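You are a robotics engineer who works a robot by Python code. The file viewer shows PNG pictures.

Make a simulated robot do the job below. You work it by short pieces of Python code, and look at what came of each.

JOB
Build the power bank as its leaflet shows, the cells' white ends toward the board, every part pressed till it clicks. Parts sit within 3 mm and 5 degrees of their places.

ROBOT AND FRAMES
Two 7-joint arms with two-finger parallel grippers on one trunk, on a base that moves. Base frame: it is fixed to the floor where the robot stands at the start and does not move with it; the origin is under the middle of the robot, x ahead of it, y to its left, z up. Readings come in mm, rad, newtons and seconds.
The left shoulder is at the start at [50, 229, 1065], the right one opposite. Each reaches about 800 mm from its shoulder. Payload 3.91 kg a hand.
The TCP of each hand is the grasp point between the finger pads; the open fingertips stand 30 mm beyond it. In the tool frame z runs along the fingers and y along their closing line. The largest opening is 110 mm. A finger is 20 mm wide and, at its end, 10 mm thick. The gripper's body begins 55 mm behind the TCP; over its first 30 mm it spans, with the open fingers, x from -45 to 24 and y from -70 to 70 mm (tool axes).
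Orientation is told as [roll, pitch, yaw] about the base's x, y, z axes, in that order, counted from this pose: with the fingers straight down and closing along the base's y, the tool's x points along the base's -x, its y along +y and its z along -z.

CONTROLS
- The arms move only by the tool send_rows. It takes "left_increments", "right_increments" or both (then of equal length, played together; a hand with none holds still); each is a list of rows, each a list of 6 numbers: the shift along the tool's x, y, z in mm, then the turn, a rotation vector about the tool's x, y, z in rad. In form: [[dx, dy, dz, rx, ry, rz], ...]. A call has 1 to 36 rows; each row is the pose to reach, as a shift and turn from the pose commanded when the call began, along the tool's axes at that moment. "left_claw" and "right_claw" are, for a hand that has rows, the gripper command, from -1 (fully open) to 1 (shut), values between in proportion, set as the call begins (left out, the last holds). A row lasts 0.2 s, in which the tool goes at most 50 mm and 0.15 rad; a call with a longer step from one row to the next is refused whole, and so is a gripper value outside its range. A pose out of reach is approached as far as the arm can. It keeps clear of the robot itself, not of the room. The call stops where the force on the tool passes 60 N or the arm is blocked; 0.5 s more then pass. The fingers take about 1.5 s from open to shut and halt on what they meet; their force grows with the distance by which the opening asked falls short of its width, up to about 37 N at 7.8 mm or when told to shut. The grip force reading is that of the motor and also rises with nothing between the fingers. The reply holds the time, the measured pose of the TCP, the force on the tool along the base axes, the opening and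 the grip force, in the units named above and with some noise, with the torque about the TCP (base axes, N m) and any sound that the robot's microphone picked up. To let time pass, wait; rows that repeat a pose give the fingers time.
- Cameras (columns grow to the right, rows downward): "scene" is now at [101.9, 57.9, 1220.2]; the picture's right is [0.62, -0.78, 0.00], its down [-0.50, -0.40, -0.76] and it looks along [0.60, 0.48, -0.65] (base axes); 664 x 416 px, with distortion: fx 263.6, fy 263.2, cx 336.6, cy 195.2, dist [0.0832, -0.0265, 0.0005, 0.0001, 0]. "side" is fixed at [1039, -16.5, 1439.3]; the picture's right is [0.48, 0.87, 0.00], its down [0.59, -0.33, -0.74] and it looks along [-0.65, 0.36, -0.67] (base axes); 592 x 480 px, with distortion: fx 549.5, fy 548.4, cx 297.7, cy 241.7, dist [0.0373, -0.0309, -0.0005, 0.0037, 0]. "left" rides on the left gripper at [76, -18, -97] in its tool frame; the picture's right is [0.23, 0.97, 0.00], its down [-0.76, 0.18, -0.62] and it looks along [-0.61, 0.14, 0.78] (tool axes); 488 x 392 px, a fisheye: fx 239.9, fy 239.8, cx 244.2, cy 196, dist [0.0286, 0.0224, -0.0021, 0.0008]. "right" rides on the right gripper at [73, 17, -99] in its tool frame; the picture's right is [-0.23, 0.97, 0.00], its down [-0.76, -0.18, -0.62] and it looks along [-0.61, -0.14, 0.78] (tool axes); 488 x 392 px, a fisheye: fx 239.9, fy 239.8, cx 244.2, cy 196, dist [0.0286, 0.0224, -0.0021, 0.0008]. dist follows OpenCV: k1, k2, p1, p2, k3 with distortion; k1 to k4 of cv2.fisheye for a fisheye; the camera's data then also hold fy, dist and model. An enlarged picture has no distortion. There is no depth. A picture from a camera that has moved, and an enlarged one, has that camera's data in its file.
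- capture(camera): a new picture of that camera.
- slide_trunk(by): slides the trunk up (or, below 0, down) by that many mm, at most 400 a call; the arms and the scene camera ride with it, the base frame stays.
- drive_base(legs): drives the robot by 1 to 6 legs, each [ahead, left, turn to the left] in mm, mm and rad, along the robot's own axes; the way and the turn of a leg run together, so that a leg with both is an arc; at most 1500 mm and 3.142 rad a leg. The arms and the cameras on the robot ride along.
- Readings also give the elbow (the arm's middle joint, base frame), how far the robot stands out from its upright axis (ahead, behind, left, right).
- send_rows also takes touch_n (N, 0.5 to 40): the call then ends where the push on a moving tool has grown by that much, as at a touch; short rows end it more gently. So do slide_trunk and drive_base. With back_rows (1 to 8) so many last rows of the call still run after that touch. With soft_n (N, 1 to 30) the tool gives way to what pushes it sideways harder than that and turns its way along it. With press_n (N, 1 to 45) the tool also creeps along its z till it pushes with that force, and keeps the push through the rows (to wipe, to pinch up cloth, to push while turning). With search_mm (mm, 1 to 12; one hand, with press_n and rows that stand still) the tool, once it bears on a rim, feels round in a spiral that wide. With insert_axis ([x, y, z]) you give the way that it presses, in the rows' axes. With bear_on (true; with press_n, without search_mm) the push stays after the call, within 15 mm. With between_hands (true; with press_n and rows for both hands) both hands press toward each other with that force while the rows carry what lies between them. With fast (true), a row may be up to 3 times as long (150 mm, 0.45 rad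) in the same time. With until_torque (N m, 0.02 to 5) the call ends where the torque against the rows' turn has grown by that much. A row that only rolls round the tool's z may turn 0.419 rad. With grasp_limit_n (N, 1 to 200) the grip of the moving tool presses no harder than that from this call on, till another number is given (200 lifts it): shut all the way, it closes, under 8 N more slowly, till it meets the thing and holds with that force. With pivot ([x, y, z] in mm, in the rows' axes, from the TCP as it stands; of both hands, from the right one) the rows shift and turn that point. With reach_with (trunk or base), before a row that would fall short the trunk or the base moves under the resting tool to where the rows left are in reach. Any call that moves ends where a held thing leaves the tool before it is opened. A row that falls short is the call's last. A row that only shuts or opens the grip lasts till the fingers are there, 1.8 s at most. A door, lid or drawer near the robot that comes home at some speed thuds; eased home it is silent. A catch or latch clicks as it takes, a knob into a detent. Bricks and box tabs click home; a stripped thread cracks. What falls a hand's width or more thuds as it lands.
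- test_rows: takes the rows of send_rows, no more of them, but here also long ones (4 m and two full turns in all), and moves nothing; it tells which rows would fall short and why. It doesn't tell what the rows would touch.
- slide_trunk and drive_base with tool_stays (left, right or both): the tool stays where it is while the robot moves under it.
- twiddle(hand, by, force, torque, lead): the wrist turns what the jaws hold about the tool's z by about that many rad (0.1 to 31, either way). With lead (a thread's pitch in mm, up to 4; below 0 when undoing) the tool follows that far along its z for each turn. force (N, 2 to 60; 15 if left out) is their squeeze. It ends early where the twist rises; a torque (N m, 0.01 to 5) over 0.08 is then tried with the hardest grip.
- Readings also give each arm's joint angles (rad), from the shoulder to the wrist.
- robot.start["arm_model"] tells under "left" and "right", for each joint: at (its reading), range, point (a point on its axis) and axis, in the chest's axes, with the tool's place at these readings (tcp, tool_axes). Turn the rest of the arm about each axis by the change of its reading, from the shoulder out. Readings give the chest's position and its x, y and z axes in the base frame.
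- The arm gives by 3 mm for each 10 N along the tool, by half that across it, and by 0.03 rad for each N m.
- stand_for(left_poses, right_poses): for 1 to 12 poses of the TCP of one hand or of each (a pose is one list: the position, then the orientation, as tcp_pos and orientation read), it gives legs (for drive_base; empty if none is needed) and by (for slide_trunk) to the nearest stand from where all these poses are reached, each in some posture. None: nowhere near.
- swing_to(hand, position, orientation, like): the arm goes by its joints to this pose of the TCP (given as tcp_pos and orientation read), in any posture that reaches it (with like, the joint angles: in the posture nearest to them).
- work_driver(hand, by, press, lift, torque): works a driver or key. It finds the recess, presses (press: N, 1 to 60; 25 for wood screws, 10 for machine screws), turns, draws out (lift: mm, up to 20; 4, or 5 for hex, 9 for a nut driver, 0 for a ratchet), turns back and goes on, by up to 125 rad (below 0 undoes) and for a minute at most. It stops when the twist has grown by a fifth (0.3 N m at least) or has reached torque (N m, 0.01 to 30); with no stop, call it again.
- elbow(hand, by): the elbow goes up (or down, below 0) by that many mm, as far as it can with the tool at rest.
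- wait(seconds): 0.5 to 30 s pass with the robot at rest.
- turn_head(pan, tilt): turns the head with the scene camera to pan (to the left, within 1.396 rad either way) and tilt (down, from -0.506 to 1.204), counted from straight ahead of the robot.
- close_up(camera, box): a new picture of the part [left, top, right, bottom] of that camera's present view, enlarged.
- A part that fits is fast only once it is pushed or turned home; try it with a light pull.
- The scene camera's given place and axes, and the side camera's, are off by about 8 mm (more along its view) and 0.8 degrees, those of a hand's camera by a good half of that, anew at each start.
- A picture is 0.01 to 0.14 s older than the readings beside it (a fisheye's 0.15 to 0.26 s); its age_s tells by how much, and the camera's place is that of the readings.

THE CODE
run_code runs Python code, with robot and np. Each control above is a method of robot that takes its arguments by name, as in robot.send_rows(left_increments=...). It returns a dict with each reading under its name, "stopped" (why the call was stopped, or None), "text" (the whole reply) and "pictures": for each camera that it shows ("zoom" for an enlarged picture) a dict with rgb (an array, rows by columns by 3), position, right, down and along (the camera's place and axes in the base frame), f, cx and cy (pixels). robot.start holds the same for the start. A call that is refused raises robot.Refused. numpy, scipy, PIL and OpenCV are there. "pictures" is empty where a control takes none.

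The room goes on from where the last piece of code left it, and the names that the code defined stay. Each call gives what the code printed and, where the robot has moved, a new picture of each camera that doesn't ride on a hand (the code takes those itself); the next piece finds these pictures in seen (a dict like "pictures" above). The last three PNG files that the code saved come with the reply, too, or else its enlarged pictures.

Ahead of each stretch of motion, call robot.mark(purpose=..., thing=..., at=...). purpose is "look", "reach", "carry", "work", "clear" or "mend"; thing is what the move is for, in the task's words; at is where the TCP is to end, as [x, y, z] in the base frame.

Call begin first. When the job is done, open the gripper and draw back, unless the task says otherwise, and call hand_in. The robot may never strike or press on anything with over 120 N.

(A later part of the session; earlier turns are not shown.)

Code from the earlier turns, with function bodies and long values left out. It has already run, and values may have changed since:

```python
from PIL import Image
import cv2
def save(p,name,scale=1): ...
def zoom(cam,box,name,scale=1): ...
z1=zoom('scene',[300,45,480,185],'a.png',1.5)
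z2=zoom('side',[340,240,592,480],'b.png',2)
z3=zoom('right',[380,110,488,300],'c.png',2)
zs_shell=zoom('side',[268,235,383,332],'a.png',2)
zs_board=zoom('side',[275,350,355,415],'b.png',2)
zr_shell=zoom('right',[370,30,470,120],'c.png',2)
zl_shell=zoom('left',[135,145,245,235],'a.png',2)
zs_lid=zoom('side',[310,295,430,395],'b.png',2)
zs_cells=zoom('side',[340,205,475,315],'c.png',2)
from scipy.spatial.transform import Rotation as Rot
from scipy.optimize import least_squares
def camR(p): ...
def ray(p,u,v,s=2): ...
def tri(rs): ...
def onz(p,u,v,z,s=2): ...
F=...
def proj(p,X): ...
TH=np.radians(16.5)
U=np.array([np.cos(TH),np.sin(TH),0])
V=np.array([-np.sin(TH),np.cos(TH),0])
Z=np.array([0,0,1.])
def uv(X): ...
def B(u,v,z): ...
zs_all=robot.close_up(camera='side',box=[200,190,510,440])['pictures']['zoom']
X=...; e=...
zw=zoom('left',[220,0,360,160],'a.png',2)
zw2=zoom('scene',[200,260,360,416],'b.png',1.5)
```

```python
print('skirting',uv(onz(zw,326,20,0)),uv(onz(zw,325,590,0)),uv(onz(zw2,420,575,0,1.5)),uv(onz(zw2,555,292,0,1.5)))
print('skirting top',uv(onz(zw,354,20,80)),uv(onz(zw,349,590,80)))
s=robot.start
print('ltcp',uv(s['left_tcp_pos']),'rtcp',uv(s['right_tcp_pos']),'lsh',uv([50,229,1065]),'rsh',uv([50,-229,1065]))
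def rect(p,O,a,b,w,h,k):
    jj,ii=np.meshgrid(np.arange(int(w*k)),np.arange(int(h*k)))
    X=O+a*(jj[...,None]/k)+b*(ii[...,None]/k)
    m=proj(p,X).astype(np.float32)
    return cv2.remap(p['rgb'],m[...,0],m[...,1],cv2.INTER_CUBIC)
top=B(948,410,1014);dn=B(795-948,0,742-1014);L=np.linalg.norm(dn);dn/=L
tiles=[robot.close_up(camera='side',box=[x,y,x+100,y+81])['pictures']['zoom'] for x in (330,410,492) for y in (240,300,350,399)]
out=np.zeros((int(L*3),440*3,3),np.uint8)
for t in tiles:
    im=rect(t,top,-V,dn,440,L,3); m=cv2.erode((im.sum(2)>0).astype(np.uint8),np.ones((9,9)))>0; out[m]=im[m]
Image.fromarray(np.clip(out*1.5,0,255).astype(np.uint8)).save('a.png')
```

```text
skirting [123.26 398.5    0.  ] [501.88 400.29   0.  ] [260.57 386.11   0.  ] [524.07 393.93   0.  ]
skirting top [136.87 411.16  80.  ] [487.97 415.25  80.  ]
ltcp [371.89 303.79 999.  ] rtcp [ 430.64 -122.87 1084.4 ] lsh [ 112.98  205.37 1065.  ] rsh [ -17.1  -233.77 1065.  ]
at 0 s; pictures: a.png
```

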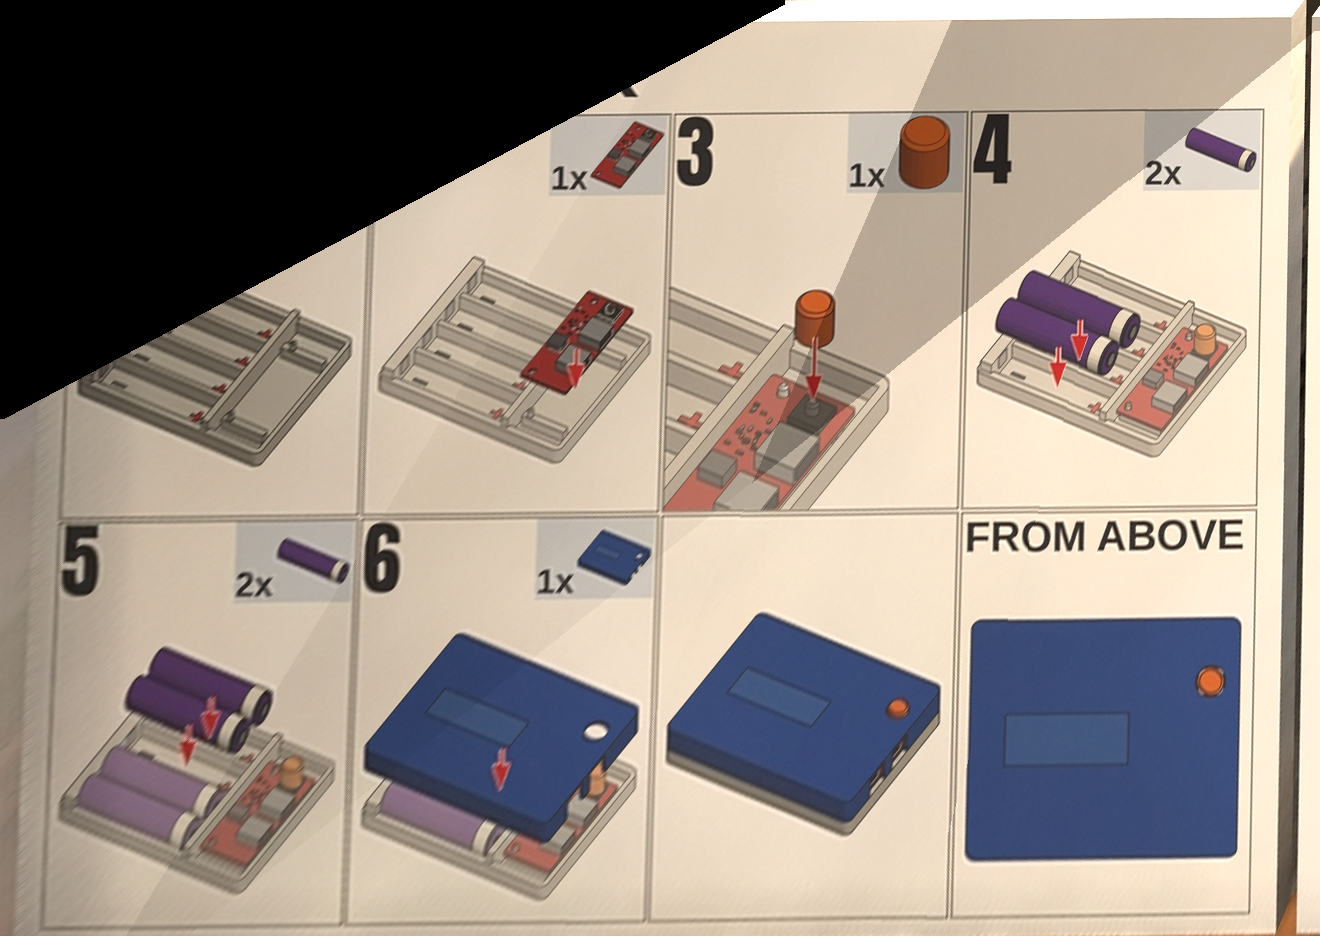

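```python
zg_s=zoom('side',[215,0,365,125],'a.png',2)
zg_c=zoom('scene',[100,0,300,200],'b.png',2)
zg_r=zoom('side',[0,20,170,215],'c.png',2)
```

```text
at 0 s; pictures: a.png, b.png, c.png
```

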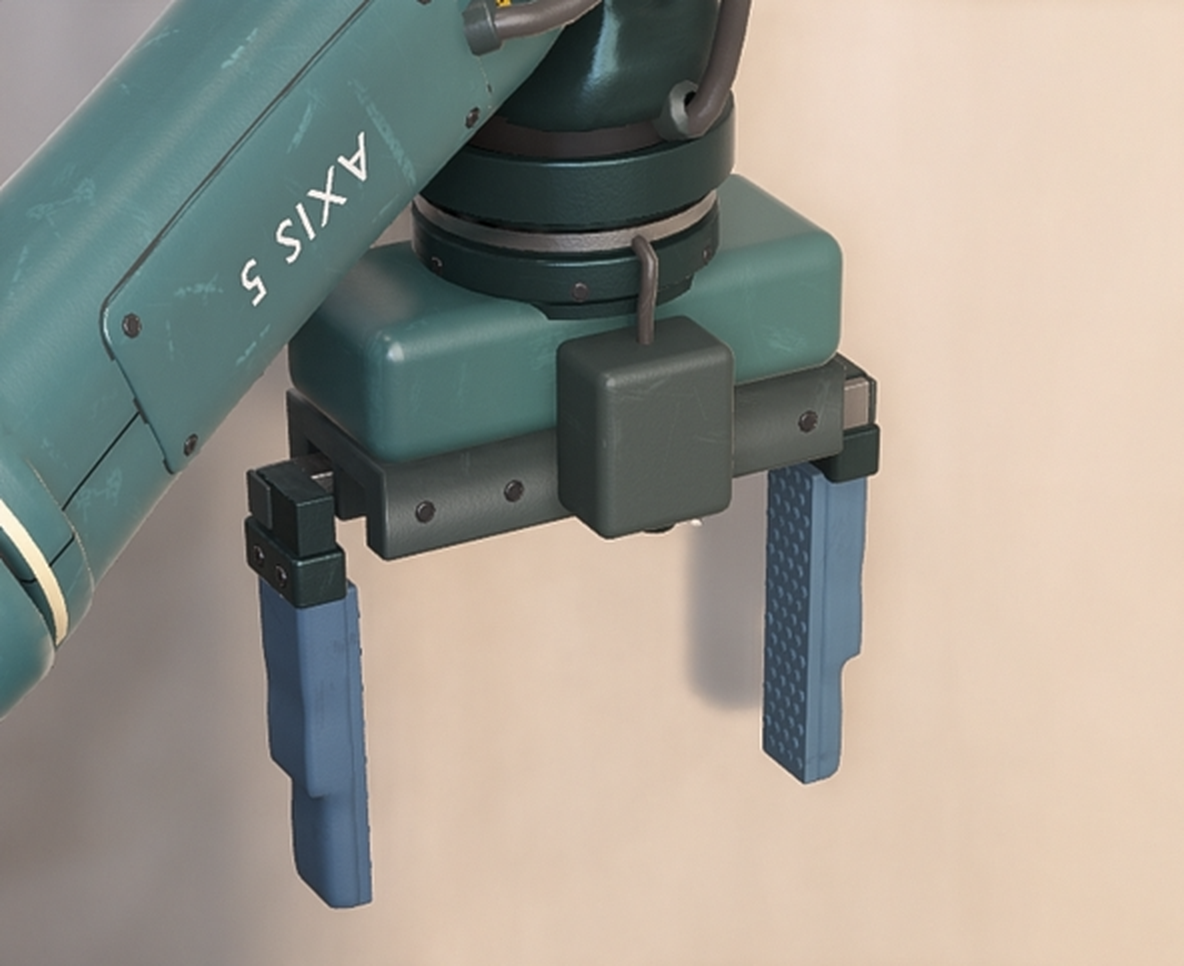

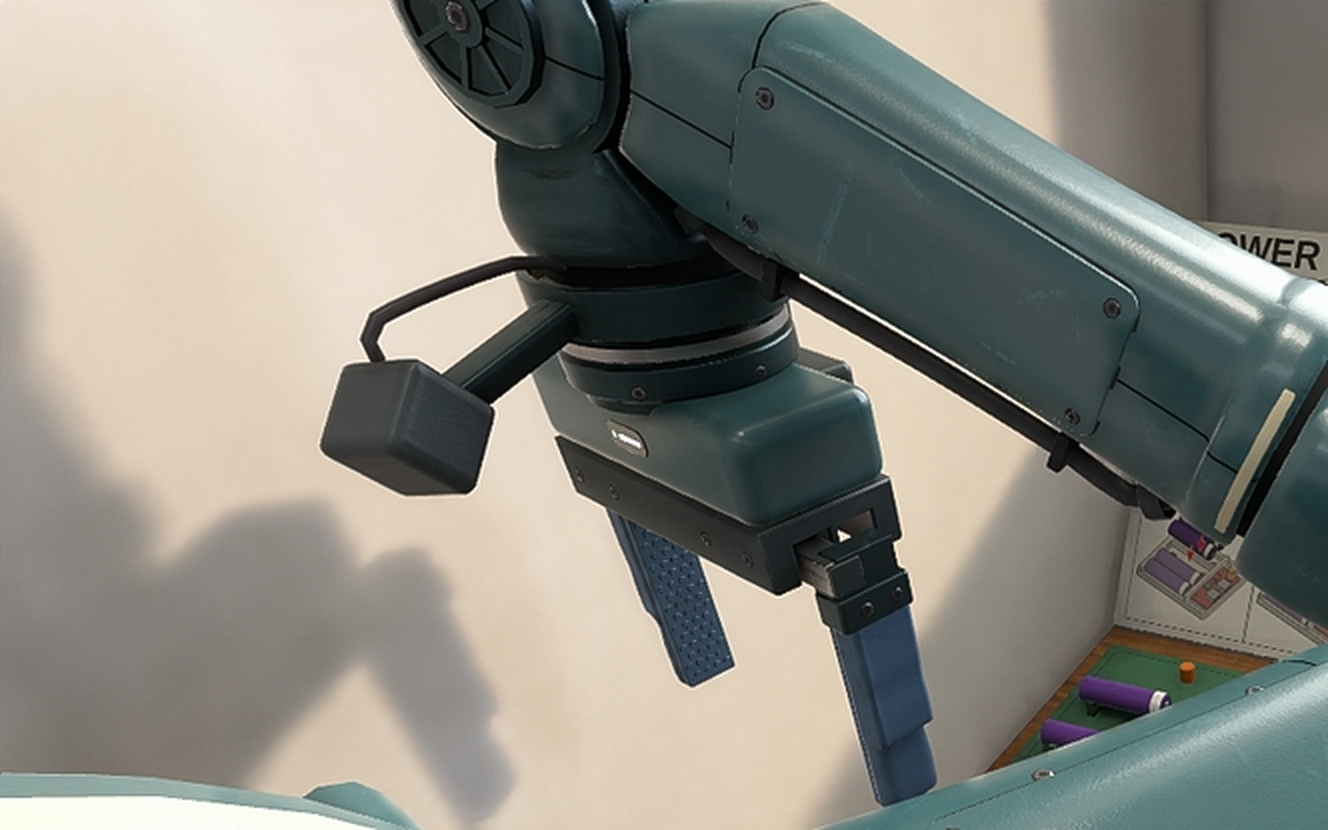

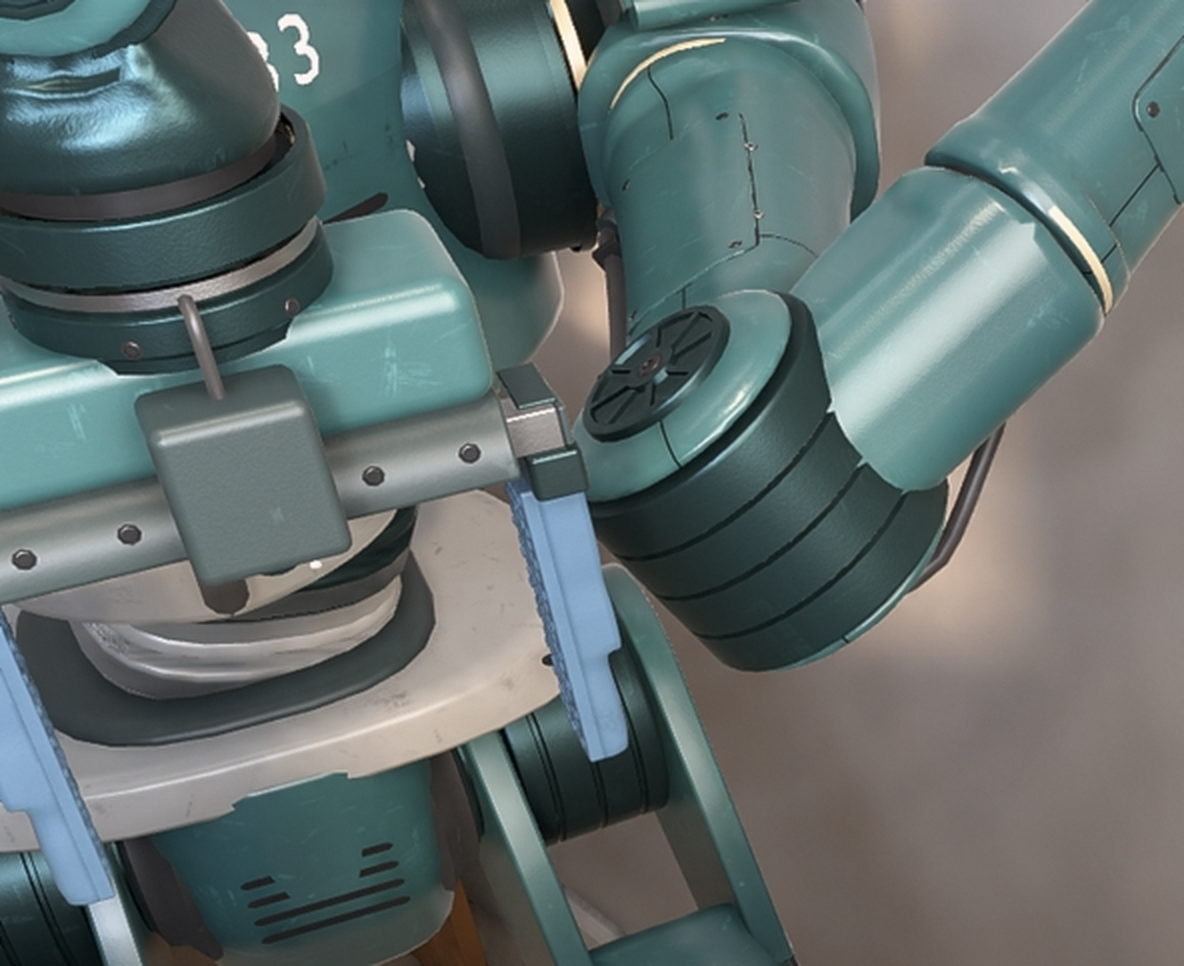

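```python
R0=np.diag([-1.,1,-1])
def Rof(o): return Rot.from_euler('xyz',o).as_matrix()@R0
def oof(R): return Rot.from_matrix(R@R0.T).as_euler('xyz')
AM=robot.start['arm_model']['left']
def fk(q,AM=AM):
    R=np.eye(3);t=np.zeros(3);pts=[]
    for i in range(7):
        p=np.array(AM['point'][i]);a=np.array(AM['axis'][i]);a=a/np.linalg.norm(a)
        pts.append(R@p+t)
        Ri=Rot.from_rotvec(a*(q[i]-AM['at'][i])).as_matrix()
        t=t+R@(p-Ri@p);R=R@Ri
    return R@np.array(AM['tcp'])+t,R@np.array(AM['tool_axes']).T,np.array(pts)
poses={'board':(B(690,22,776),0),'bplace':(B(566,148,800),0),'cap':(B(749,316,778),0),'c1':(B(533,340,795),0),'c4':(B(696,340,795),0),'s1':(B(533,207,805),0),'lidA':(B(700,130,780),95.5),'lidApl':(B(566,188,805),-90),'lidB':(B(700,130,780),-84.5),'lidBpl':(B(566,188,805),90)}
pl=[list(map(float,p))+[0,0,float(TH+np.radians(y))] for p,y in poses.values()]
print(robot.stand_for(left_poses=pl)['text'])
lo,hi=np.array(AM['range']).T
def iks(P,R,chest,head=0,n=40):
    Rc=Rot.from_euler('z',head).as_matrix();P=Rc.T@(P-chest);R=Rc.T@R;out=[]
    rng=np.random.default_rng(0)
    for i in range(n):
        def f(q):
            p,r,_=fk(q);return np.r_[(p-P)/200,Rot.from_matrix(r@R.T).as_rotvec()]
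        s=least_squares(f,rng.uniform(lo,hi),bounds=(lo,hi),max_nfev=40)
        if s.cost<1e-6: out.append((s.x,Rc@fk(s.x)[2][3]+chest))
    return out
def rowto(P0,Ra,P,R): return [float(x) for x in np.r_[Ra.T@(P-P0),Rot.from_matrix(Ra.T@R).as_rotvec()]]
P0=np.array(s['left_tcp_pos']);Ra=Rof(s['left_orientation'])
print(robot.test_rows(left_increments=[rowto(P0,Ra,B(566,148,820),Rof([0,0,TH]))]))
for k in ('board','c1'):
    print(k)
    for q,e in sorted(iks(poses[k][0],Rof([0,0,TH]),np.array([170,0,1065.]),n=14),key=lambda a:a[1][2]): print(q,uv(e))
```

```text
legs: [[150.0, 75.0, 0.0]]
by: 0.0
{'stopped': None, 'text': 'left hand would fall short: row 1 (row 1: joint 2, 6 at its end (1 is at the shoulder); short by 273.0 mm and 0.262 rad; another posture of the arm reaches the last pose; with reach_with the robot looks for a place from which the rows are in reach)', 'left hand would fall short': 'row 1 (row 1: joint 2, 6 at its end (1 is at the shoulder); short by 273.0 mm and 0.262 rad; another posture of the arm reaches the last pose; with reach_with the robot looks for a place from which the rows are in reach)', 'pictures': {}}
board
[ 1.34  0.77 -1.56  1.63 -1.75  1.43 -1.98] [ 553.52  286.06 1011.58]
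[ 1.52  0.76 -1.81  1.63 -1.63  1.3  -1.97] [ 560.39  280.86 1047.4 ]
[ 1.7   0.71 -2.07  1.63  1.65 -1.15  1.17] [ 565.5   267.63 1086.83]
[ 1.75  0.69 -2.14  1.64  1.69 -1.11  1.17] [ 566.43  262.16 1098.42]
c1
[-0.99  1.08  0.91  2.15  1.28 -1.6   0.46] [255.5  455.85 982.31]
[ 0.13  2.1  -0.87  2.15  1.73 -0.72  0.52] [ 349.3   422.85 1208.22]
[ 0.11  2.11 -0.86  2.15  1.74 -0.71  0.52] [ 351.4   420.95 1210.62]
[2.49 0.47 2.37 2.15 0.65 0.27 1.93] [ 488.05  254.87 1269.89]
[ 2.55  0.53  2.39  2.15 -2.82 -0.23 -0.91] [ 474.89  274.7  1272.65]
[-0.54  2.56 -0.74  2.15  0.02  0.22  2.51] [ 464.36  289.73 1273.41]
at 0 s; pictures: scene, side
```

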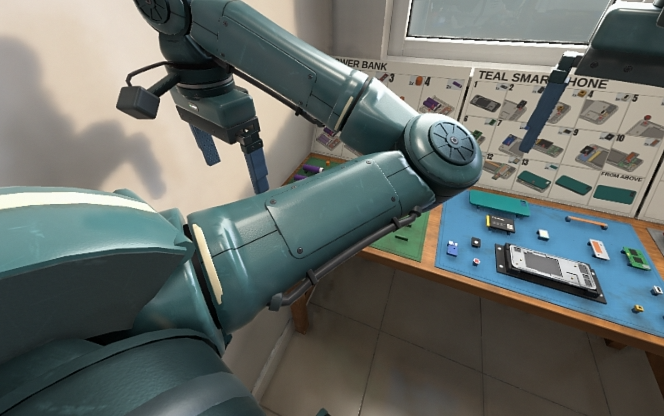

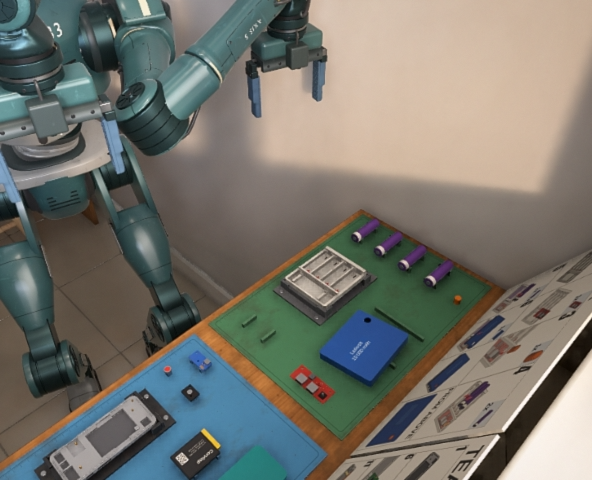

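```python
zb=zoom('side',[0,130,260,420],'a.png',2)
zb2=zoom('left',[20,0,220,120],'b.png',2)
zb3=zoom('right',[0,0,300,260],'c.png',2)
```

```text
at 0 s; pictures: a.png, b.png, c.png
```

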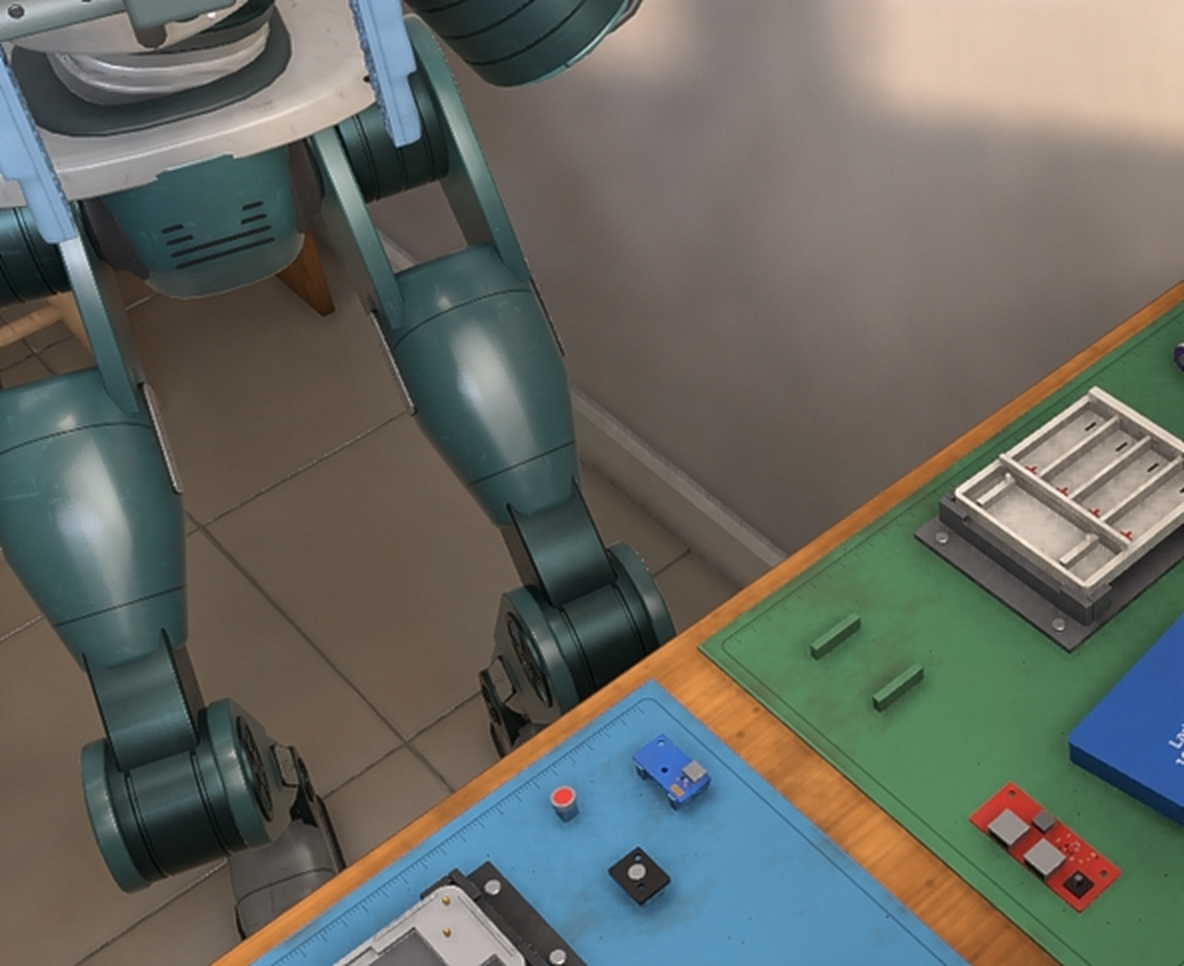

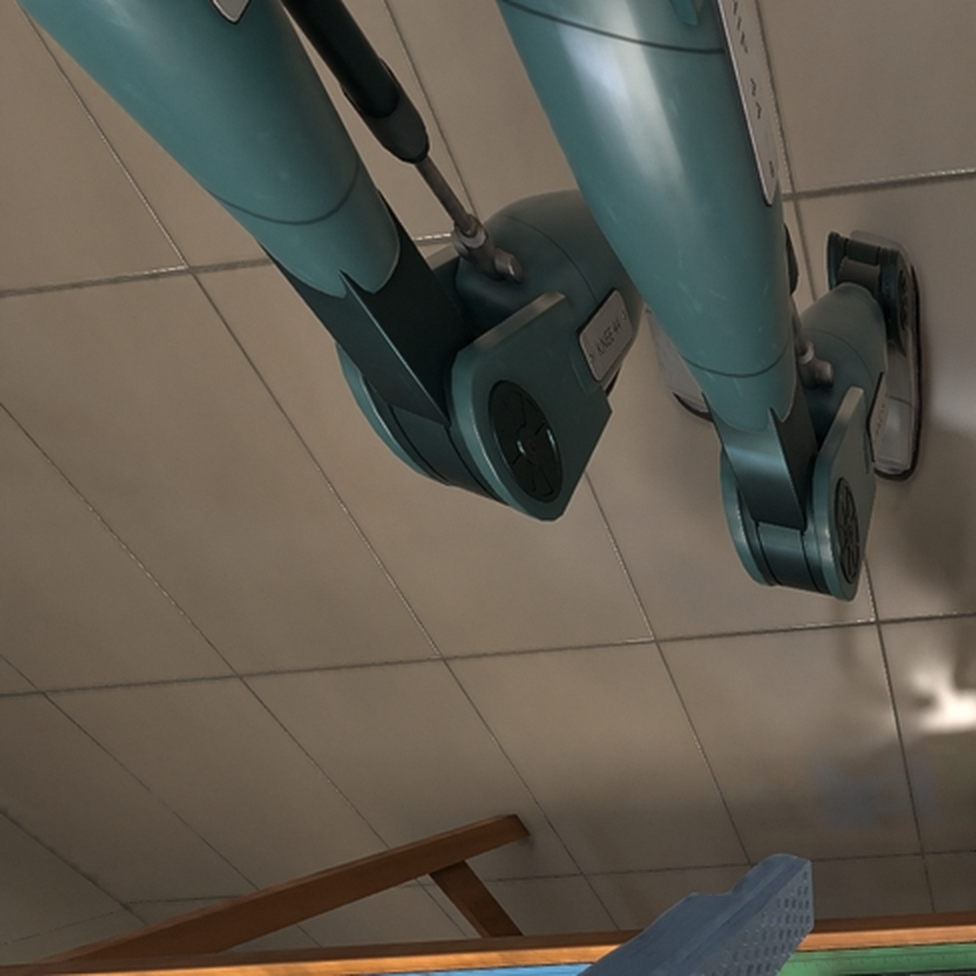

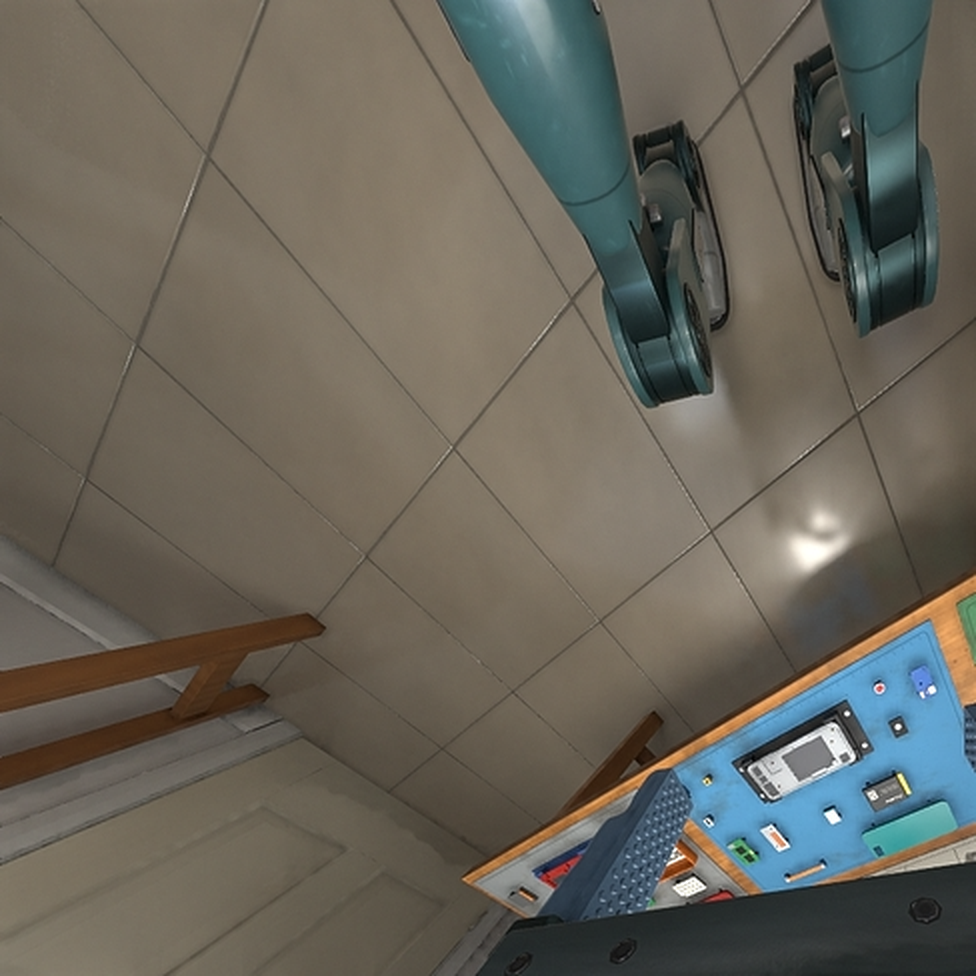

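```python
def ik(P,R,chest,head,q0,j6=None):
    Rc=Rot.from_euler('z',head).as_matrix();P=Rc.T@(P-chest);R=Rc.T@R
    def f(q):
        p,r,_=fk(q);return np.r_[(p-P)/20,10*Rot.from_matrix(r@R.T).as_rotvec(),0.01*(q-q0),0 if j6 is None else 0.2*(q[5]-j6)]
    s=least_squares(f,np.clip(q0,lo+1e-3,hi-1e-3),bounds=(lo,hi));return s.x,Rc@fk(s.x)[2][3]+chest,np.abs(s.fun[:6]).max()
ch=B(235,-185,1065);Rc=Rot.from_euler('z',TH).as_matrix()
qn=np.array([.7,.7,-.6,1.7,-.8,1.7,-.8])
for j6 in (1.9,1.5):
  for k,(p,y) in poses.items():
    q,e,err=ik(p,Rof([0,0,TH+np.radians(y)]),ch,TH,qn,j6);print(k,q,uv(e),round(err,3))
qs=np.array(s['left_joint angles'])
for j6 in (1.9,1.7):
  q,e,err=ik(B(566,150,870),Rof([0,0,TH]),ch,TH,qn,j6);print(q,err)
  for t in np.linspace(0,1,9):
    p,r,pts=fk(qs+(q-qs)*t);print(uv(Rc@p+ch),uv(Rc@pts[3]+ch),uv(Rc@r[:,2]))
```

```text
board [ 0.74  0.61 -0.75  1.77 -2.19  1.89 -2.37] [472.1  211.52 882.11] 0.0
bplace [ 0.13  1.02 -0.14  2.21 -2.02  1.89 -2.5 ] [325.36 305.92 902.88] 0.0
cap [ 1.44  1.07 -1.69  1.15 -1.58  1.31 -3.  ] [ 449.4   306.46 1040.46] 0.452
c1 [ 1.08  1.77 -1.42  1.88 -1.6   1.23 -3.  ] [ 250.83  352.   1087.  ] 0.107
c4 [ 1.51  1.26 -1.75  1.35 -1.58  1.33 -3.  ] [ 398.82  332.87 1054.37] 0.423
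s1 [ 2.37  1.72 -2.57  2.23 -1.78  1.48 -2.57] [ 271.55  352.1  1027.46] 0.002
lidA [ 0.63  0.75 -0.5   1.69 -2.2   1.89 -1.  ] [436.4  247.77 885.91] 0.0
lidApl [ 2.04  1.07 -2.57  2.41 -2.15  1.28 -3.  ] [ 434.1   310.72 1121.08] 3.094
lidB [ 1.99  0.78 -2.57  2.02 -2.04  0.88 -3.  ] [ 499.54  254.85 1142.65] 3.309
lidBpl [ 0.01  1.03  0.04  2.16 -2.01  1.9  -1.07] [305.94 310.62 906.91] 0.0
board [ 1.23  0.81 -1.44  1.77 -1.82  1.5  -2.19] [501.12 254.64 991.25] 0.0
bplace [ 0.67  1.38 -0.88  2.21 -1.81  1.5  -2.36] [ 340.71  345.57 1015.33] 0.0
cap [ 1.44  1.07 -1.7   1.15 -1.57  1.31 -3.  ] [ 449.53  306.44 1041.07] 0.451
c1 [ 0.98  1.77 -1.34  1.88 -1.58  1.21 -3.  ] [ 252.74  351.78 1092.29] 0.107
c4 [ 1.52  1.26 -1.76  1.35 -1.57  1.32 -3.  ] [ 398.99  332.84 1055.19] 0.422
s1 [ 2.31  1.71 -2.52  2.23 -1.78  1.46 -2.57] [ 272.4   352.59 1031.45] 0.0
lidA [ 1.14  1.01 -1.29  1.69 -1.8   1.5  -0.82] [451.08 296.92 994.51] 0.0
lidApl [ 2.04  1.07 -2.57  2.41 -2.15  1.28 -3.  ] [ 434.11  310.72 1121.08] 3.095
lidB [ 1.99  0.78 -2.57  2.02 -2.04  0.88 -3.  ] [ 499.54  254.86 1142.64] 3.309
lidBpl [ 0.23  1.44 -0.41  2.16 -1.78  1.5  -0.93] [ 314.23  350.24 1021.67] 0.0
[ 0.39  1.21 -0.25  2.25 -1.74  1.9  -2.38] 2.7030361735607045e-05
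[505.17 212.47 999.19] [ 582.25  -45.92 1056.54] [-0. -0. -1.]
[ 413.44  221.09 1024.73] [ 589.95   11.57 1015.32] [-0.39 -0.02 -0.92]
[ 354.76  188.63 1072.35] [581.28  69.79 975.17] [-0.65 -0.19 -0.73]
[ 346.37  129.69 1116.69] [557.61 126.73 941.09] [-0.72 -0.44 -0.54]
[ 386.11   67.52 1131.51] [521.82 180.53 917.38] [-0.59 -0.67 -0.45]
[ 453.56   26.87 1102.02] [477.92 229.44 907.17] [-0.35 -0.78 -0.51]
[ 519.71   25.81 1032.56] [430.64 271.94 912.2 ] [-0.13 -0.7  -0.7 ]
[560.26  69.78 945.25] [385.01 306.66 932.62] [-0.01 -0.42 -0.91]
[566. 150. 870.] [345.79 332.5  967.07] [-0.  0. -1.]
[ 0.7   1.39 -0.65  2.25 -1.65  1.7  -2.36] 1.5558537444802552e-05
[505.17 212.47 999.19] [ 582.25  -45.92 1056.54] [-0. -0. -1.]
[ 411.19  229.21 1040.94] [ 592.33   17.68 1028.  ] [-0.35  0.05 -0.93]
[ 345.87  194.91 1096.8 ] [ 586.5    81.72 1000.25] [-0.63 -0.08 -0.77]
[ 330.79  125.74 1143.35] [565.87 143.62 977.22] [-0.73 -0.31 -0.61]
[ 368.25   50.47 1156.32] [532.63 201.01 962.32] [-0.64 -0.56 -0.53]
[ 439.75    0.7  1122.33] [489.8  251.78 958.23] [-0.42 -0.7  -0.58]
[ 514.19   -0.59 1046.65] [441.01 294.02 966.68] [-0.18 -0.64 -0.74]
[561.7   52.99 952.19] [390.22 326.08 988.36] [-0.03 -0.39 -0.92]
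[566. 150. 870.] [ 341.48  346.56 1022.77] [-0.  0. -1.]
at 0 s; pictures: none, as the robot has not moved
```

```python
for name,qn_,sg,y0 in (('flip',np.array([.7,.9,-.6,1.7,1.3,-1.7,.5]),-1,0),('y180',np.array([.7,.9,-.6,1.7,-1.8,1.7,.5]),1,180)):
  print(name)
  for k,(p,y) in poses.items():
    q,e,err=ik(p,Rof([0,0,TH+np.radians(y+y0)]),ch,TH,qn_,sg*1.7);print(k,q,uv(e),round(err,3))
  for tp in (B(566,150,870),B(690,22,850)):
    q,e,err=ik(tp,Rof([0,0,TH+np.radians(y0)]),ch,TH,qn_,sg*1.8);print(q,err)
    for t in np.linspace(0,1,7):
      p,r,pts=fk(qs+(q-qs)*t);print(uv(Rc@p+ch),uv(Rc@pts[3]+ch),uv(Rc@r[:,2]))
```

```text
flip
board [ 0.96  0.74 -1.07  1.77  1.15 -1.7   0.88] [486.55 241.22 934.61] 0.0
bplace [ 0.24  1.22 -0.36  2.21  1.23 -1.7   0.73] [330.42 332.19 958.23] 0.0
cap [ 0.85  0.87 -0.55  1.06  0.98 -1.7  -0.08] [452.33 274.67 941.27] 0.0
c1 [ 2.57  2.   -2.51  1.87  1.23 -1.69  0.03] [233.77 330.59 956.57] 0.0
c4 [ 0.69  1.07 -0.49  1.28  1.13 -1.7  -0.03] [398.09 311.74 955.25] 0.0
s1 [ 2.37  1.72 -2.57  2.23  1.36 -1.48  0.57] [ 271.59  352.11 1027.53] 0.001
lidA [ 0.82  0.91 -0.85  1.69  1.15 -1.7   2.26] [441.62 280.54 938.37] 0.0
lidApl [ 0.02  1.24 -0.08  2.16  1.26 -1.7  -0.99] [306.56 336.66 963.01] 0.0
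lidB [ 0.83  0.92 -0.85  1.69  1.16 -1.7  -0.88] [441.74 280.97 939.32] 0.0
lidBpl [ 0.02  1.24 -0.08  2.16  1.26 -1.7   2.15] [306.52 336.41 962.27] 0.0
[ 0.48  1.3  -0.39  2.25  1.45 -1.8   0.78] 1.3206398600118519e-05
[505.17 212.47 999.19] [ 582.25  -45.92 1056.54] [-0. -0. -1.]
[ 399.55  354.74 1098.5 ] [ 590.06   35.38 1006.87] [-0.42  0.68 -0.6 ]
[ 352.15  340.56 1297.01] [569.03 116.42 962.06] [-0.65  0.68  0.34]
[ 452.36  184.95 1417.15] [524.13 191.88 932.85] [-0.22  0.01  0.97]
[ 622.68   34.01 1315.24] [464.13 257.01 926.95] [ 0.49 -0.64  0.6 ]
[ 683.71   24.37 1056.76] [399.99 307.77 947.87] [ 0.65 -0.61 -0.44]
[566. 150. 870.] [343.1  340.92 994.43] [-0.  0. -1.]
[ 1.14  0.77 -1.09  1.82  1.31 -1.8   0.94] 1.567982667461629e-05
[505.17 212.47 999.19] [ 582.25  -45.92 1056.54] [-0. -0. -1.]
[ 442.14  340.64 1152.93] [ 592.55    6.36 1042.34] [-0.28  0.78 -0.55]
[ 415.88  288.38 1380.11] [ 592.97   58.11 1026.6 ] [-0.48  0.78  0.41]
[ 500.32   72.33 1491.52] [ 583.94  108.64 1010.47] [-0.24 -0.02  0.97]
[ 658.06 -126.98 1364.63] [565.68 157.52 995.38] [ 0.29 -0.79  0.54]
[ 750.42 -140.7  1078.62] [538.27 204.21 983.12] [ 0.48 -0.74 -0.47]
[690.  22. 850.] [501.94 247.72 975.82] [ 0. -0. -1.]
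y180
board [ 0.96  0.74 -1.07  1.77 -1.99  1.7   0.88] [486.59 241.25 934.73] 0.0
bplace [ 0.24  1.22 -0.36  2.21 -1.91  1.7   0.73] [330.46 332.23 958.34] 0.0
cap [ 0.85  0.87 -0.55  1.06 -2.17  1.7  -0.08] [452.33 274.74 941.41] 0.0
c1 [ 2.57  2.   -2.51  1.87 -1.91  1.69  0.03] [233.78 330.63 956.69] 0.0
c4 [ 0.69  1.07 -0.49  1.28 -2.01  1.7  -0.03] [398.09 311.79 955.38] 0.0
s1 [ 2.37  1.72 -2.57  2.23 -1.78  1.48  0.57] [ 271.62  352.11 1027.54] 0.001
lidA [ 0.83  0.92 -0.85  1.69 -1.99  1.7   2.26] [441.62 280.6  938.48] 0.0
lidApl [ 0.02  1.24 -0.08  2.16 -1.88  1.7  -0.99] [306.58 336.7  963.12] 0.0
lidB [ 0.83  0.92 -0.86  1.69 -1.98  1.7  -0.88] [441.77 281.02 939.44] 0.0
lidBpl [ 0.02  1.24 -0.08  2.16 -1.89  1.7   2.15] [306.51 336.44 962.38] 0.0
[ 0.49  1.3  -0.39  2.25 -1.69  1.8   0.78] 1.3153501816987045e-05
[505.17 212.47 999.19] [ 582.25  -45.92 1056.54] [-0. -0. -1.]
[ 386.53  218.97 1046.38] [ 590.07   35.39 1006.9 ] [-0.49 -0.03 -0.87]
[ 336.74  152.82 1114.69] [569.05 116.44 962.13] [-0.73 -0.31 -0.62]
[ 378.24   62.4  1142.82] [524.17 191.91 932.95] [-0.61 -0.63 -0.47]
[ 472.37   11.46 1091.51] [464.17 257.04 927.06] [-0.3  -0.75 -0.58]
[550.17  41.98 978.93] [400.03 307.8  947.98] [-0.05 -0.52 -0.85]
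[566. 150. 870.] [343.11 340.94 994.53] [-0.  0. -1.]
[ 1.14  0.77 -1.09  1.82 -1.83  1.8   0.94] 1.566595789656729e-05
[505.17 212.47 999.19] [ 582.25  -45.92 1056.54] [-0. -0. -1.]
[ 414.05  212.64 1088.11] [ 592.55    6.36 1042.36] [-0.43  0.11 -0.9 ]
[ 367.37  132.39 1174.73] [ 592.97   58.12 1026.65] [-0.74 -0.05 -0.67]
[ 400.98    6.39 1205.68] [ 583.95  108.66 1010.55] [-0.76 -0.37 -0.53]
[ 505.08  -90.93 1144.34] [565.7  157.54 995.47] [-0.51 -0.6  -0.62]
[ 622.97  -90.64 1004.73] [538.29 204.23 983.22] [-0.19 -0.48 -0.86]
[690.  22. 850.] [501.96 247.75 975.93] [ 0. -0. -1.]
at 0 s; pictures: none, as the robot has not moved
```

```python
print('mid leg',uv(onz(zb3,660,715,0)),uv(onz(zb2,520,825,0)))
LOG=[]
def show(r,h='left'):
    global last
    last=r;LOG.append({k:v for k,v in r.items() if k!='pictures'})
    print('t',r['clock'],'stop',r['stopped'],'| tcp',uv(r[h+'_tcp_pos']),'o',np.degrees(np.array(r[h+'_orientation'])-[0,0,TH]),'F',uv(r[h+'_force']),'M',r[h+'_moment'],'gap',r[h+'_finger_gap'],r[h+'_finger_force'])
    print('   q',r[h+'_joint angles'],'elbow',uv(r[h+'_elbow']),'chest',r['chest position'])
    for k,v in r.items():
        if k not in robot.start: print('  ',k,':',v)
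head=TH+np.radians(8);C=B(257,-224,0)
d=Rot.from_euler('z',-head/2).apply(C-[-2.4,-2.5,0])/np.sinc(head/2/np.pi)
print(C,d)
if uv(onz(zb3,660,715,0))[1]<-600:
    robot.mark(purpose='reach',thing='board',at=[float(x) for x in C+Rot.from_euler('z',head).apply([270,397,999])])
    r=robot.drive_base(legs=[[float(d[0]),float(d[1]),float(head)]]);print(r['text']);show(r)
```

```text
mid leg [ 534.26 -786.33    0.  ] [ 537.13 -817.62    0.  ]
[ 310.04 -141.78    0.  ] [ 277.88 -203.95    0.  ]
clock: 2.5
left_tcp_pos: [390.9, 332.9, 998.9]
left_orientation: [0.0, -0.001, 0.429]
left_force: [-0.2, 0.0, -0.2]
left_moment: [0.0, 0.0, -0.03]
left_finger_gap: 110.1
left_finger_force: 0.1
left_joint angles: [1.508, -0.349, 1.031, 2.232, 1.283, 2.011, 1.21]
left_elbow: [569.7, 129.7, 1056.8]
right_tcp_pos: [714.5, 50.0, 1085.2]
right_orientation: [0.0, 0.0, 0.431]
right_force: [-0.2, -0.1, 0.0]
right_moment: [0.0, 0.0, -0.05]
right_finger_gap: 109.9
right_finger_force: 0.1
right_joint angles: [1.859, 0.138, -1.278, 1.318, -1.36, 1.957, -1.878]
right_elbow: [731.0, -227.6, 1156.3]
trunk travel left (down, up): [-285.0, 218.0]
robot x, y, heading: [311.8, -140.9, 0.43]
stands out: [492.0, 295.0, 468.0, 320.0]
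chest position: [310.0, -141.0, 1064.3]
chest axes: [[0.9094, 0.416, 0.0002], [-0.416, 0.9094, -0.0004], [-0.0004, 0.0002, 1.0]]
head pan, tilt: [0.674, 0.702]
t 2.5 stop None | tcp [469.35 208.17 998.9 ] o [ 0.   -0.06  8.08] F [-0.19  0.06 -0.2 ] M [0.0, 0.0, -0.03] gap 110.1 0.1
   q [1.508, -0.349, 1.031, 2.232, 1.283, 2.011, 1.21] elbow [ 583.08  -37.44 1056.8 ] chest [310.0, -141.0, 1064.3]
at 3 s; pictures: scene, side
```

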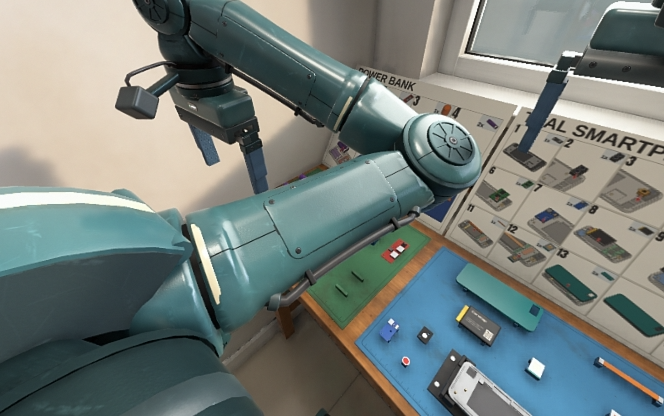

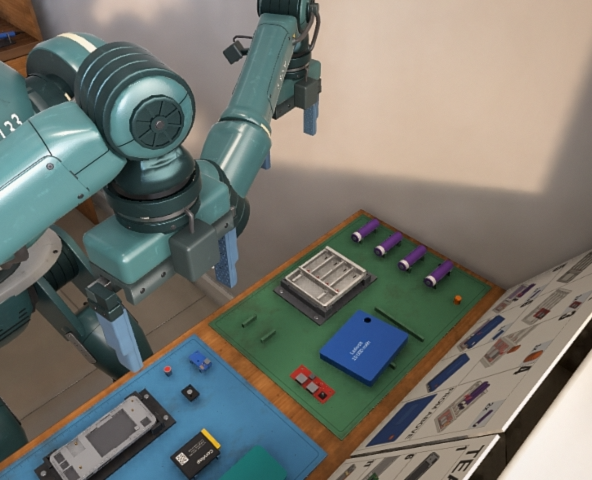

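```python
r=robot.capture(camera='left');print(r.keys());print(r['text']);save(r['pictures']['left'],'a.png',2)
for i in range(3): 
    p=robot.capture(camera='left')['pictures']['left'];print(p['position'],p['along'].round(4).tolist())
r=robot.capture(camera='right');save(r['pictures']['right'],'b.png',2)
ch=np.array(last['chest position']);head=0.429;Rc=Rot.from_euler('z',head).as_matrix()
qn=np.array([.7,.9,-.6,1.7,-1.8,1.7,.5])
q,e,err=ik(B(585,120,885),Rof([0,0,TH+np.pi]),ch,head,qn,1.85);print(q,err);qsw=q
for t in np.linspace(0,1,9):
    p,r,pts=fk(qs+(q-qs)*t);print(uv(Rc@p+ch),p,uv(Rc@pts[3]+ch),uv(Rc@r[:,2]))
```

```text
dict_keys(['stopped', 'text', 'taken', 'pictures'])
taken
[ 328.5  286.4 1096.3] [0.493, 0.3808, -0.7822]
[ 328.5  286.4 1096.3] [0.493, 0.3808, -0.7822]
[ 328.5  286.4 1096.3] [0.493, 0.3808, -0.7822]
[ 0.96  1.14 -0.82  2.14 -1.68  1.85  0.74] 1.221779333033827e-05
[468.81 208.26 998.49] [270.17 397.47 -65.81] [ 581.44  -36.73 1055.84] [-0. -0. -1.]
[ 384.83  207.71 1048.62] [186.95 408.73 -15.68] [ 583.94   18.   1037.69] [-0.32  0.01 -0.95]
[ 330.95  164.63 1105.73] [127.55 373.65  41.43] [ 575.78   71.53 1019.29] [-0.57 -0.11 -0.82]
[ 324.31   94.31 1150.71] [111.09 304.97  86.41] [ 557.62  122.47 1002.42] [-0.65 -0.33 -0.68]
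[ 366.5    22.39 1164.15] [142.75 227.82  99.85] [530.42 169.64 988.76] [-0.57 -0.55 -0.62]
[ 441.43  -23.52 1134.77] [210.48 171.84  70.47] [495.4  211.99 979.86] [-0.37 -0.66 -0.66]
[ 520.77  -23.46 1065.47] [289.04 160.75   1.17] [454.   248.6  977.04] [-0.15 -0.6  -0.79]
[575.04  27.89 973.67] [349.99 203.96 -90.63] [407.91 278.57 981.43] [-0.01 -0.36 -0.93]
[585. 120. 885.] [ 372.8   293.76 -179.3 ] [359.04 301.03 993.8 ] [ 0. -0. -1.]
at 3 s; pictures: a.png, b.png
```

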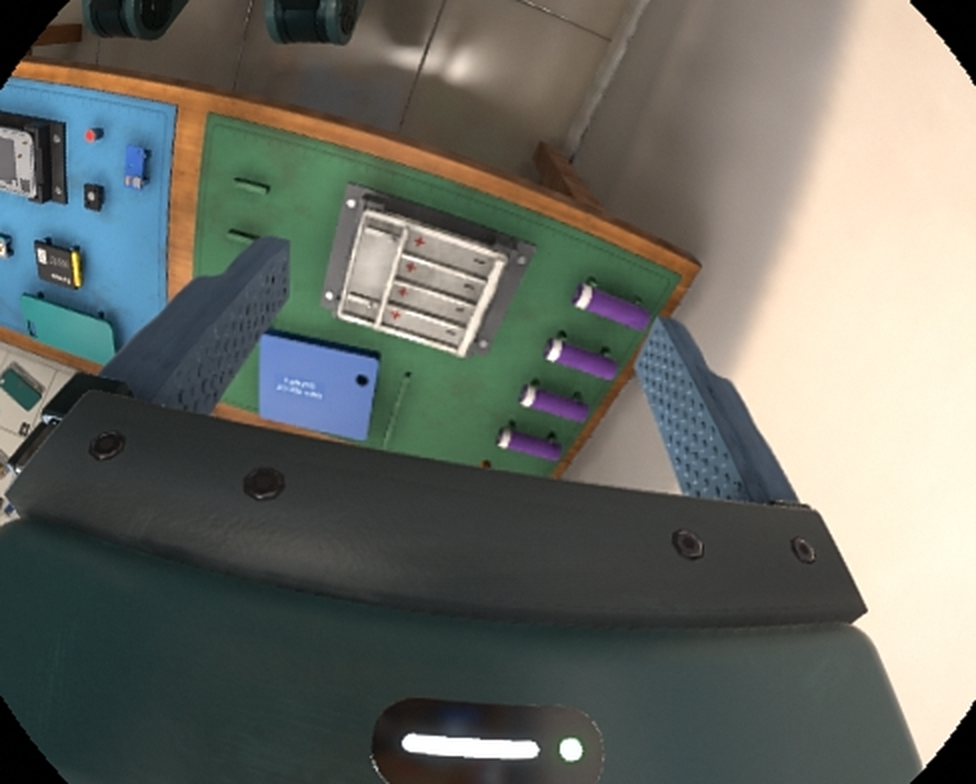

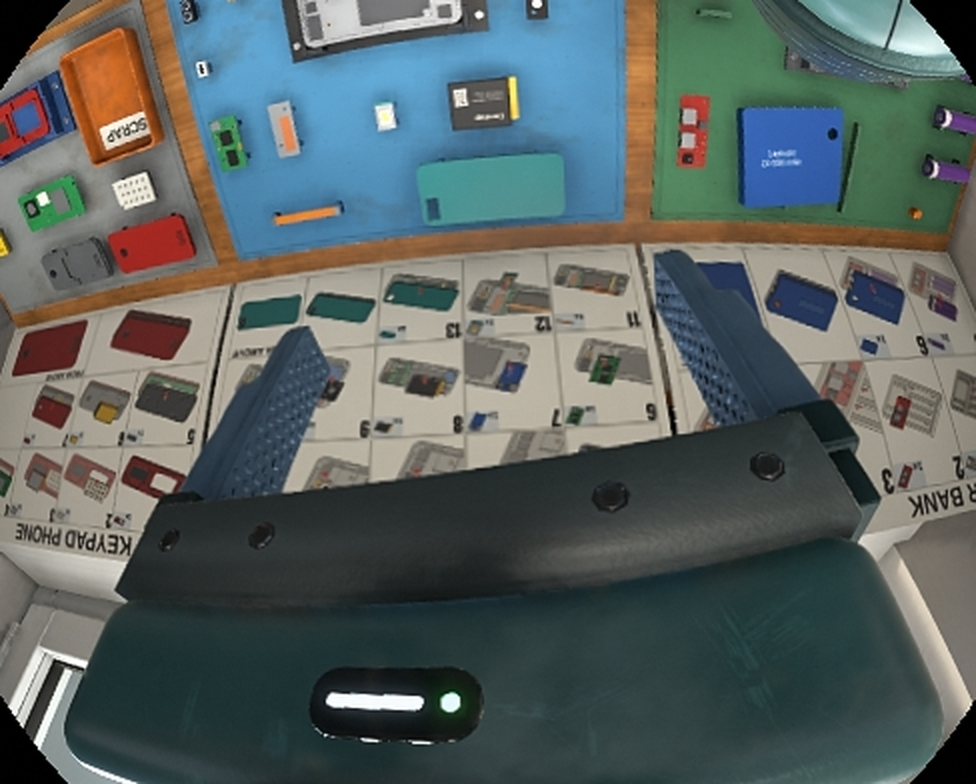

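```python
L1_shell=zoom('left',[155,80,275,190],'a.png',2)
L1_cells=zoom('left',[235,120,355,240],'b.png',2)
L1_lid=zoom('left',[120,150,215,235],'c.png',2)
R1_board=robot.close_up(camera='right',box=[310,30,390,110])['pictures']['zoom']
R1_lid=robot.close_up(camera='right',box=[360,40,440,120])['pictures']['zoom']
P0=np.array(last['left_tcp_pos']);Ra=Rof(last['left_orientation'])
for tp in (B(585,120,885),B(690,22,830)):
  for y in (0,-180,180):
    n=24;y0=8
    rows=[rowto(P0,Ra,P0+(tp-P0)*i/n,Rof([0,0,TH+np.radians(y0+(y-y0)*i/n)])) for i in range(1,n+1)]
    print(uv(tp),y,robot.test_rows(left_increments=rows)['text'])
```

```text
[585. 120. 885.] 0 left hand would fall short: row 4, 5, 6, 7, 8, 9, 10, 11, 12, 13, 14, 15, 16, 17, 18, 19, 20, 21, 22, 23, 24 (row 4: joint 2, 6 at its end (1 is at the shoulder); short by 8.0 mm and 0.0 rad; another posture of the arm reaches the last pose; with reach_with the robot looks for a place from which the rows are in reach)
[585. 120. 885.] -180 left hand would fall short: row 4, 5, 6, 7, 8, 9, 10, 11, 12, 13, 14, 15, 16, 17, 18, 19, 20, 21, 22, 23, 24 (row 4: joint 2, 6 at its end (1 is at the shoulder); short by 8.0 mm and 0.105 rad; another posture of the arm reaches the last pose; with reach_with the robot looks for a place from which the rows are in reach)
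[585. 120. 885.] 180 left hand would fall short: row 4, 5, 6, 7, 8, 9, 10, 11, 12, 13, 14, 15, 16, 17, 18, 19, 20, 21, 22, 23, 24 (row 4: joint 2, 6 at its end (1 is at the shoulder); short by 8.0 mm and 0.105 rad; another posture of the arm reaches the last pose; with reach_with the robot looks for a place from which the rows are in reach)
[690.  22. 830.] 0 left hand would fall short: row 2, 3, 4, 5, 6, 7, 8, 9, 10, 11, 12, 13, 14, 15, 16, 17, 18, 19, 20, 21, 22, 23, 24 (row 2: joint 2, 6 at its end (1 is at the shoulder); short by 7.0 mm and 0.0 rad; another posture of the arm reaches the last pose; with reach_with the robot looks for a place from which the rows are in reach)
[690.  22. 830.] -180 left hand would fall short: row 2, 3, 4, 5, 6, 7, 8, 9, 10, 11, 12, 13, 14, 15, 16, 17, 18, 19, 20, 21, 22, 23, 24 (row 2: joint 2, 6 at its end (1 is at the shoulder); short by 7.0 mm and 0.052 rad; another posture of the arm reaches the last pose; with reach_with the robot looks for a place from which the rows are in reach)
[690.  22. 830.] 180 left hand would fall short: row 2, 3, 4, 5, 6, 7, 8, 9, 10, 11, 12, 13, 14, 15, 16, 17, 18, 19, 20, 21, 22, 23, 24 (row 2: joint 2, 6 at its end (1 is at the shoulder); short by 7.0 mm and 0.052 rad; another posture of the arm reaches the last pose; with reach_with the robot looks for a place from which the rows are in reach)
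at 3 s; pictures: scene, side, a.png, b.png, c.png
```

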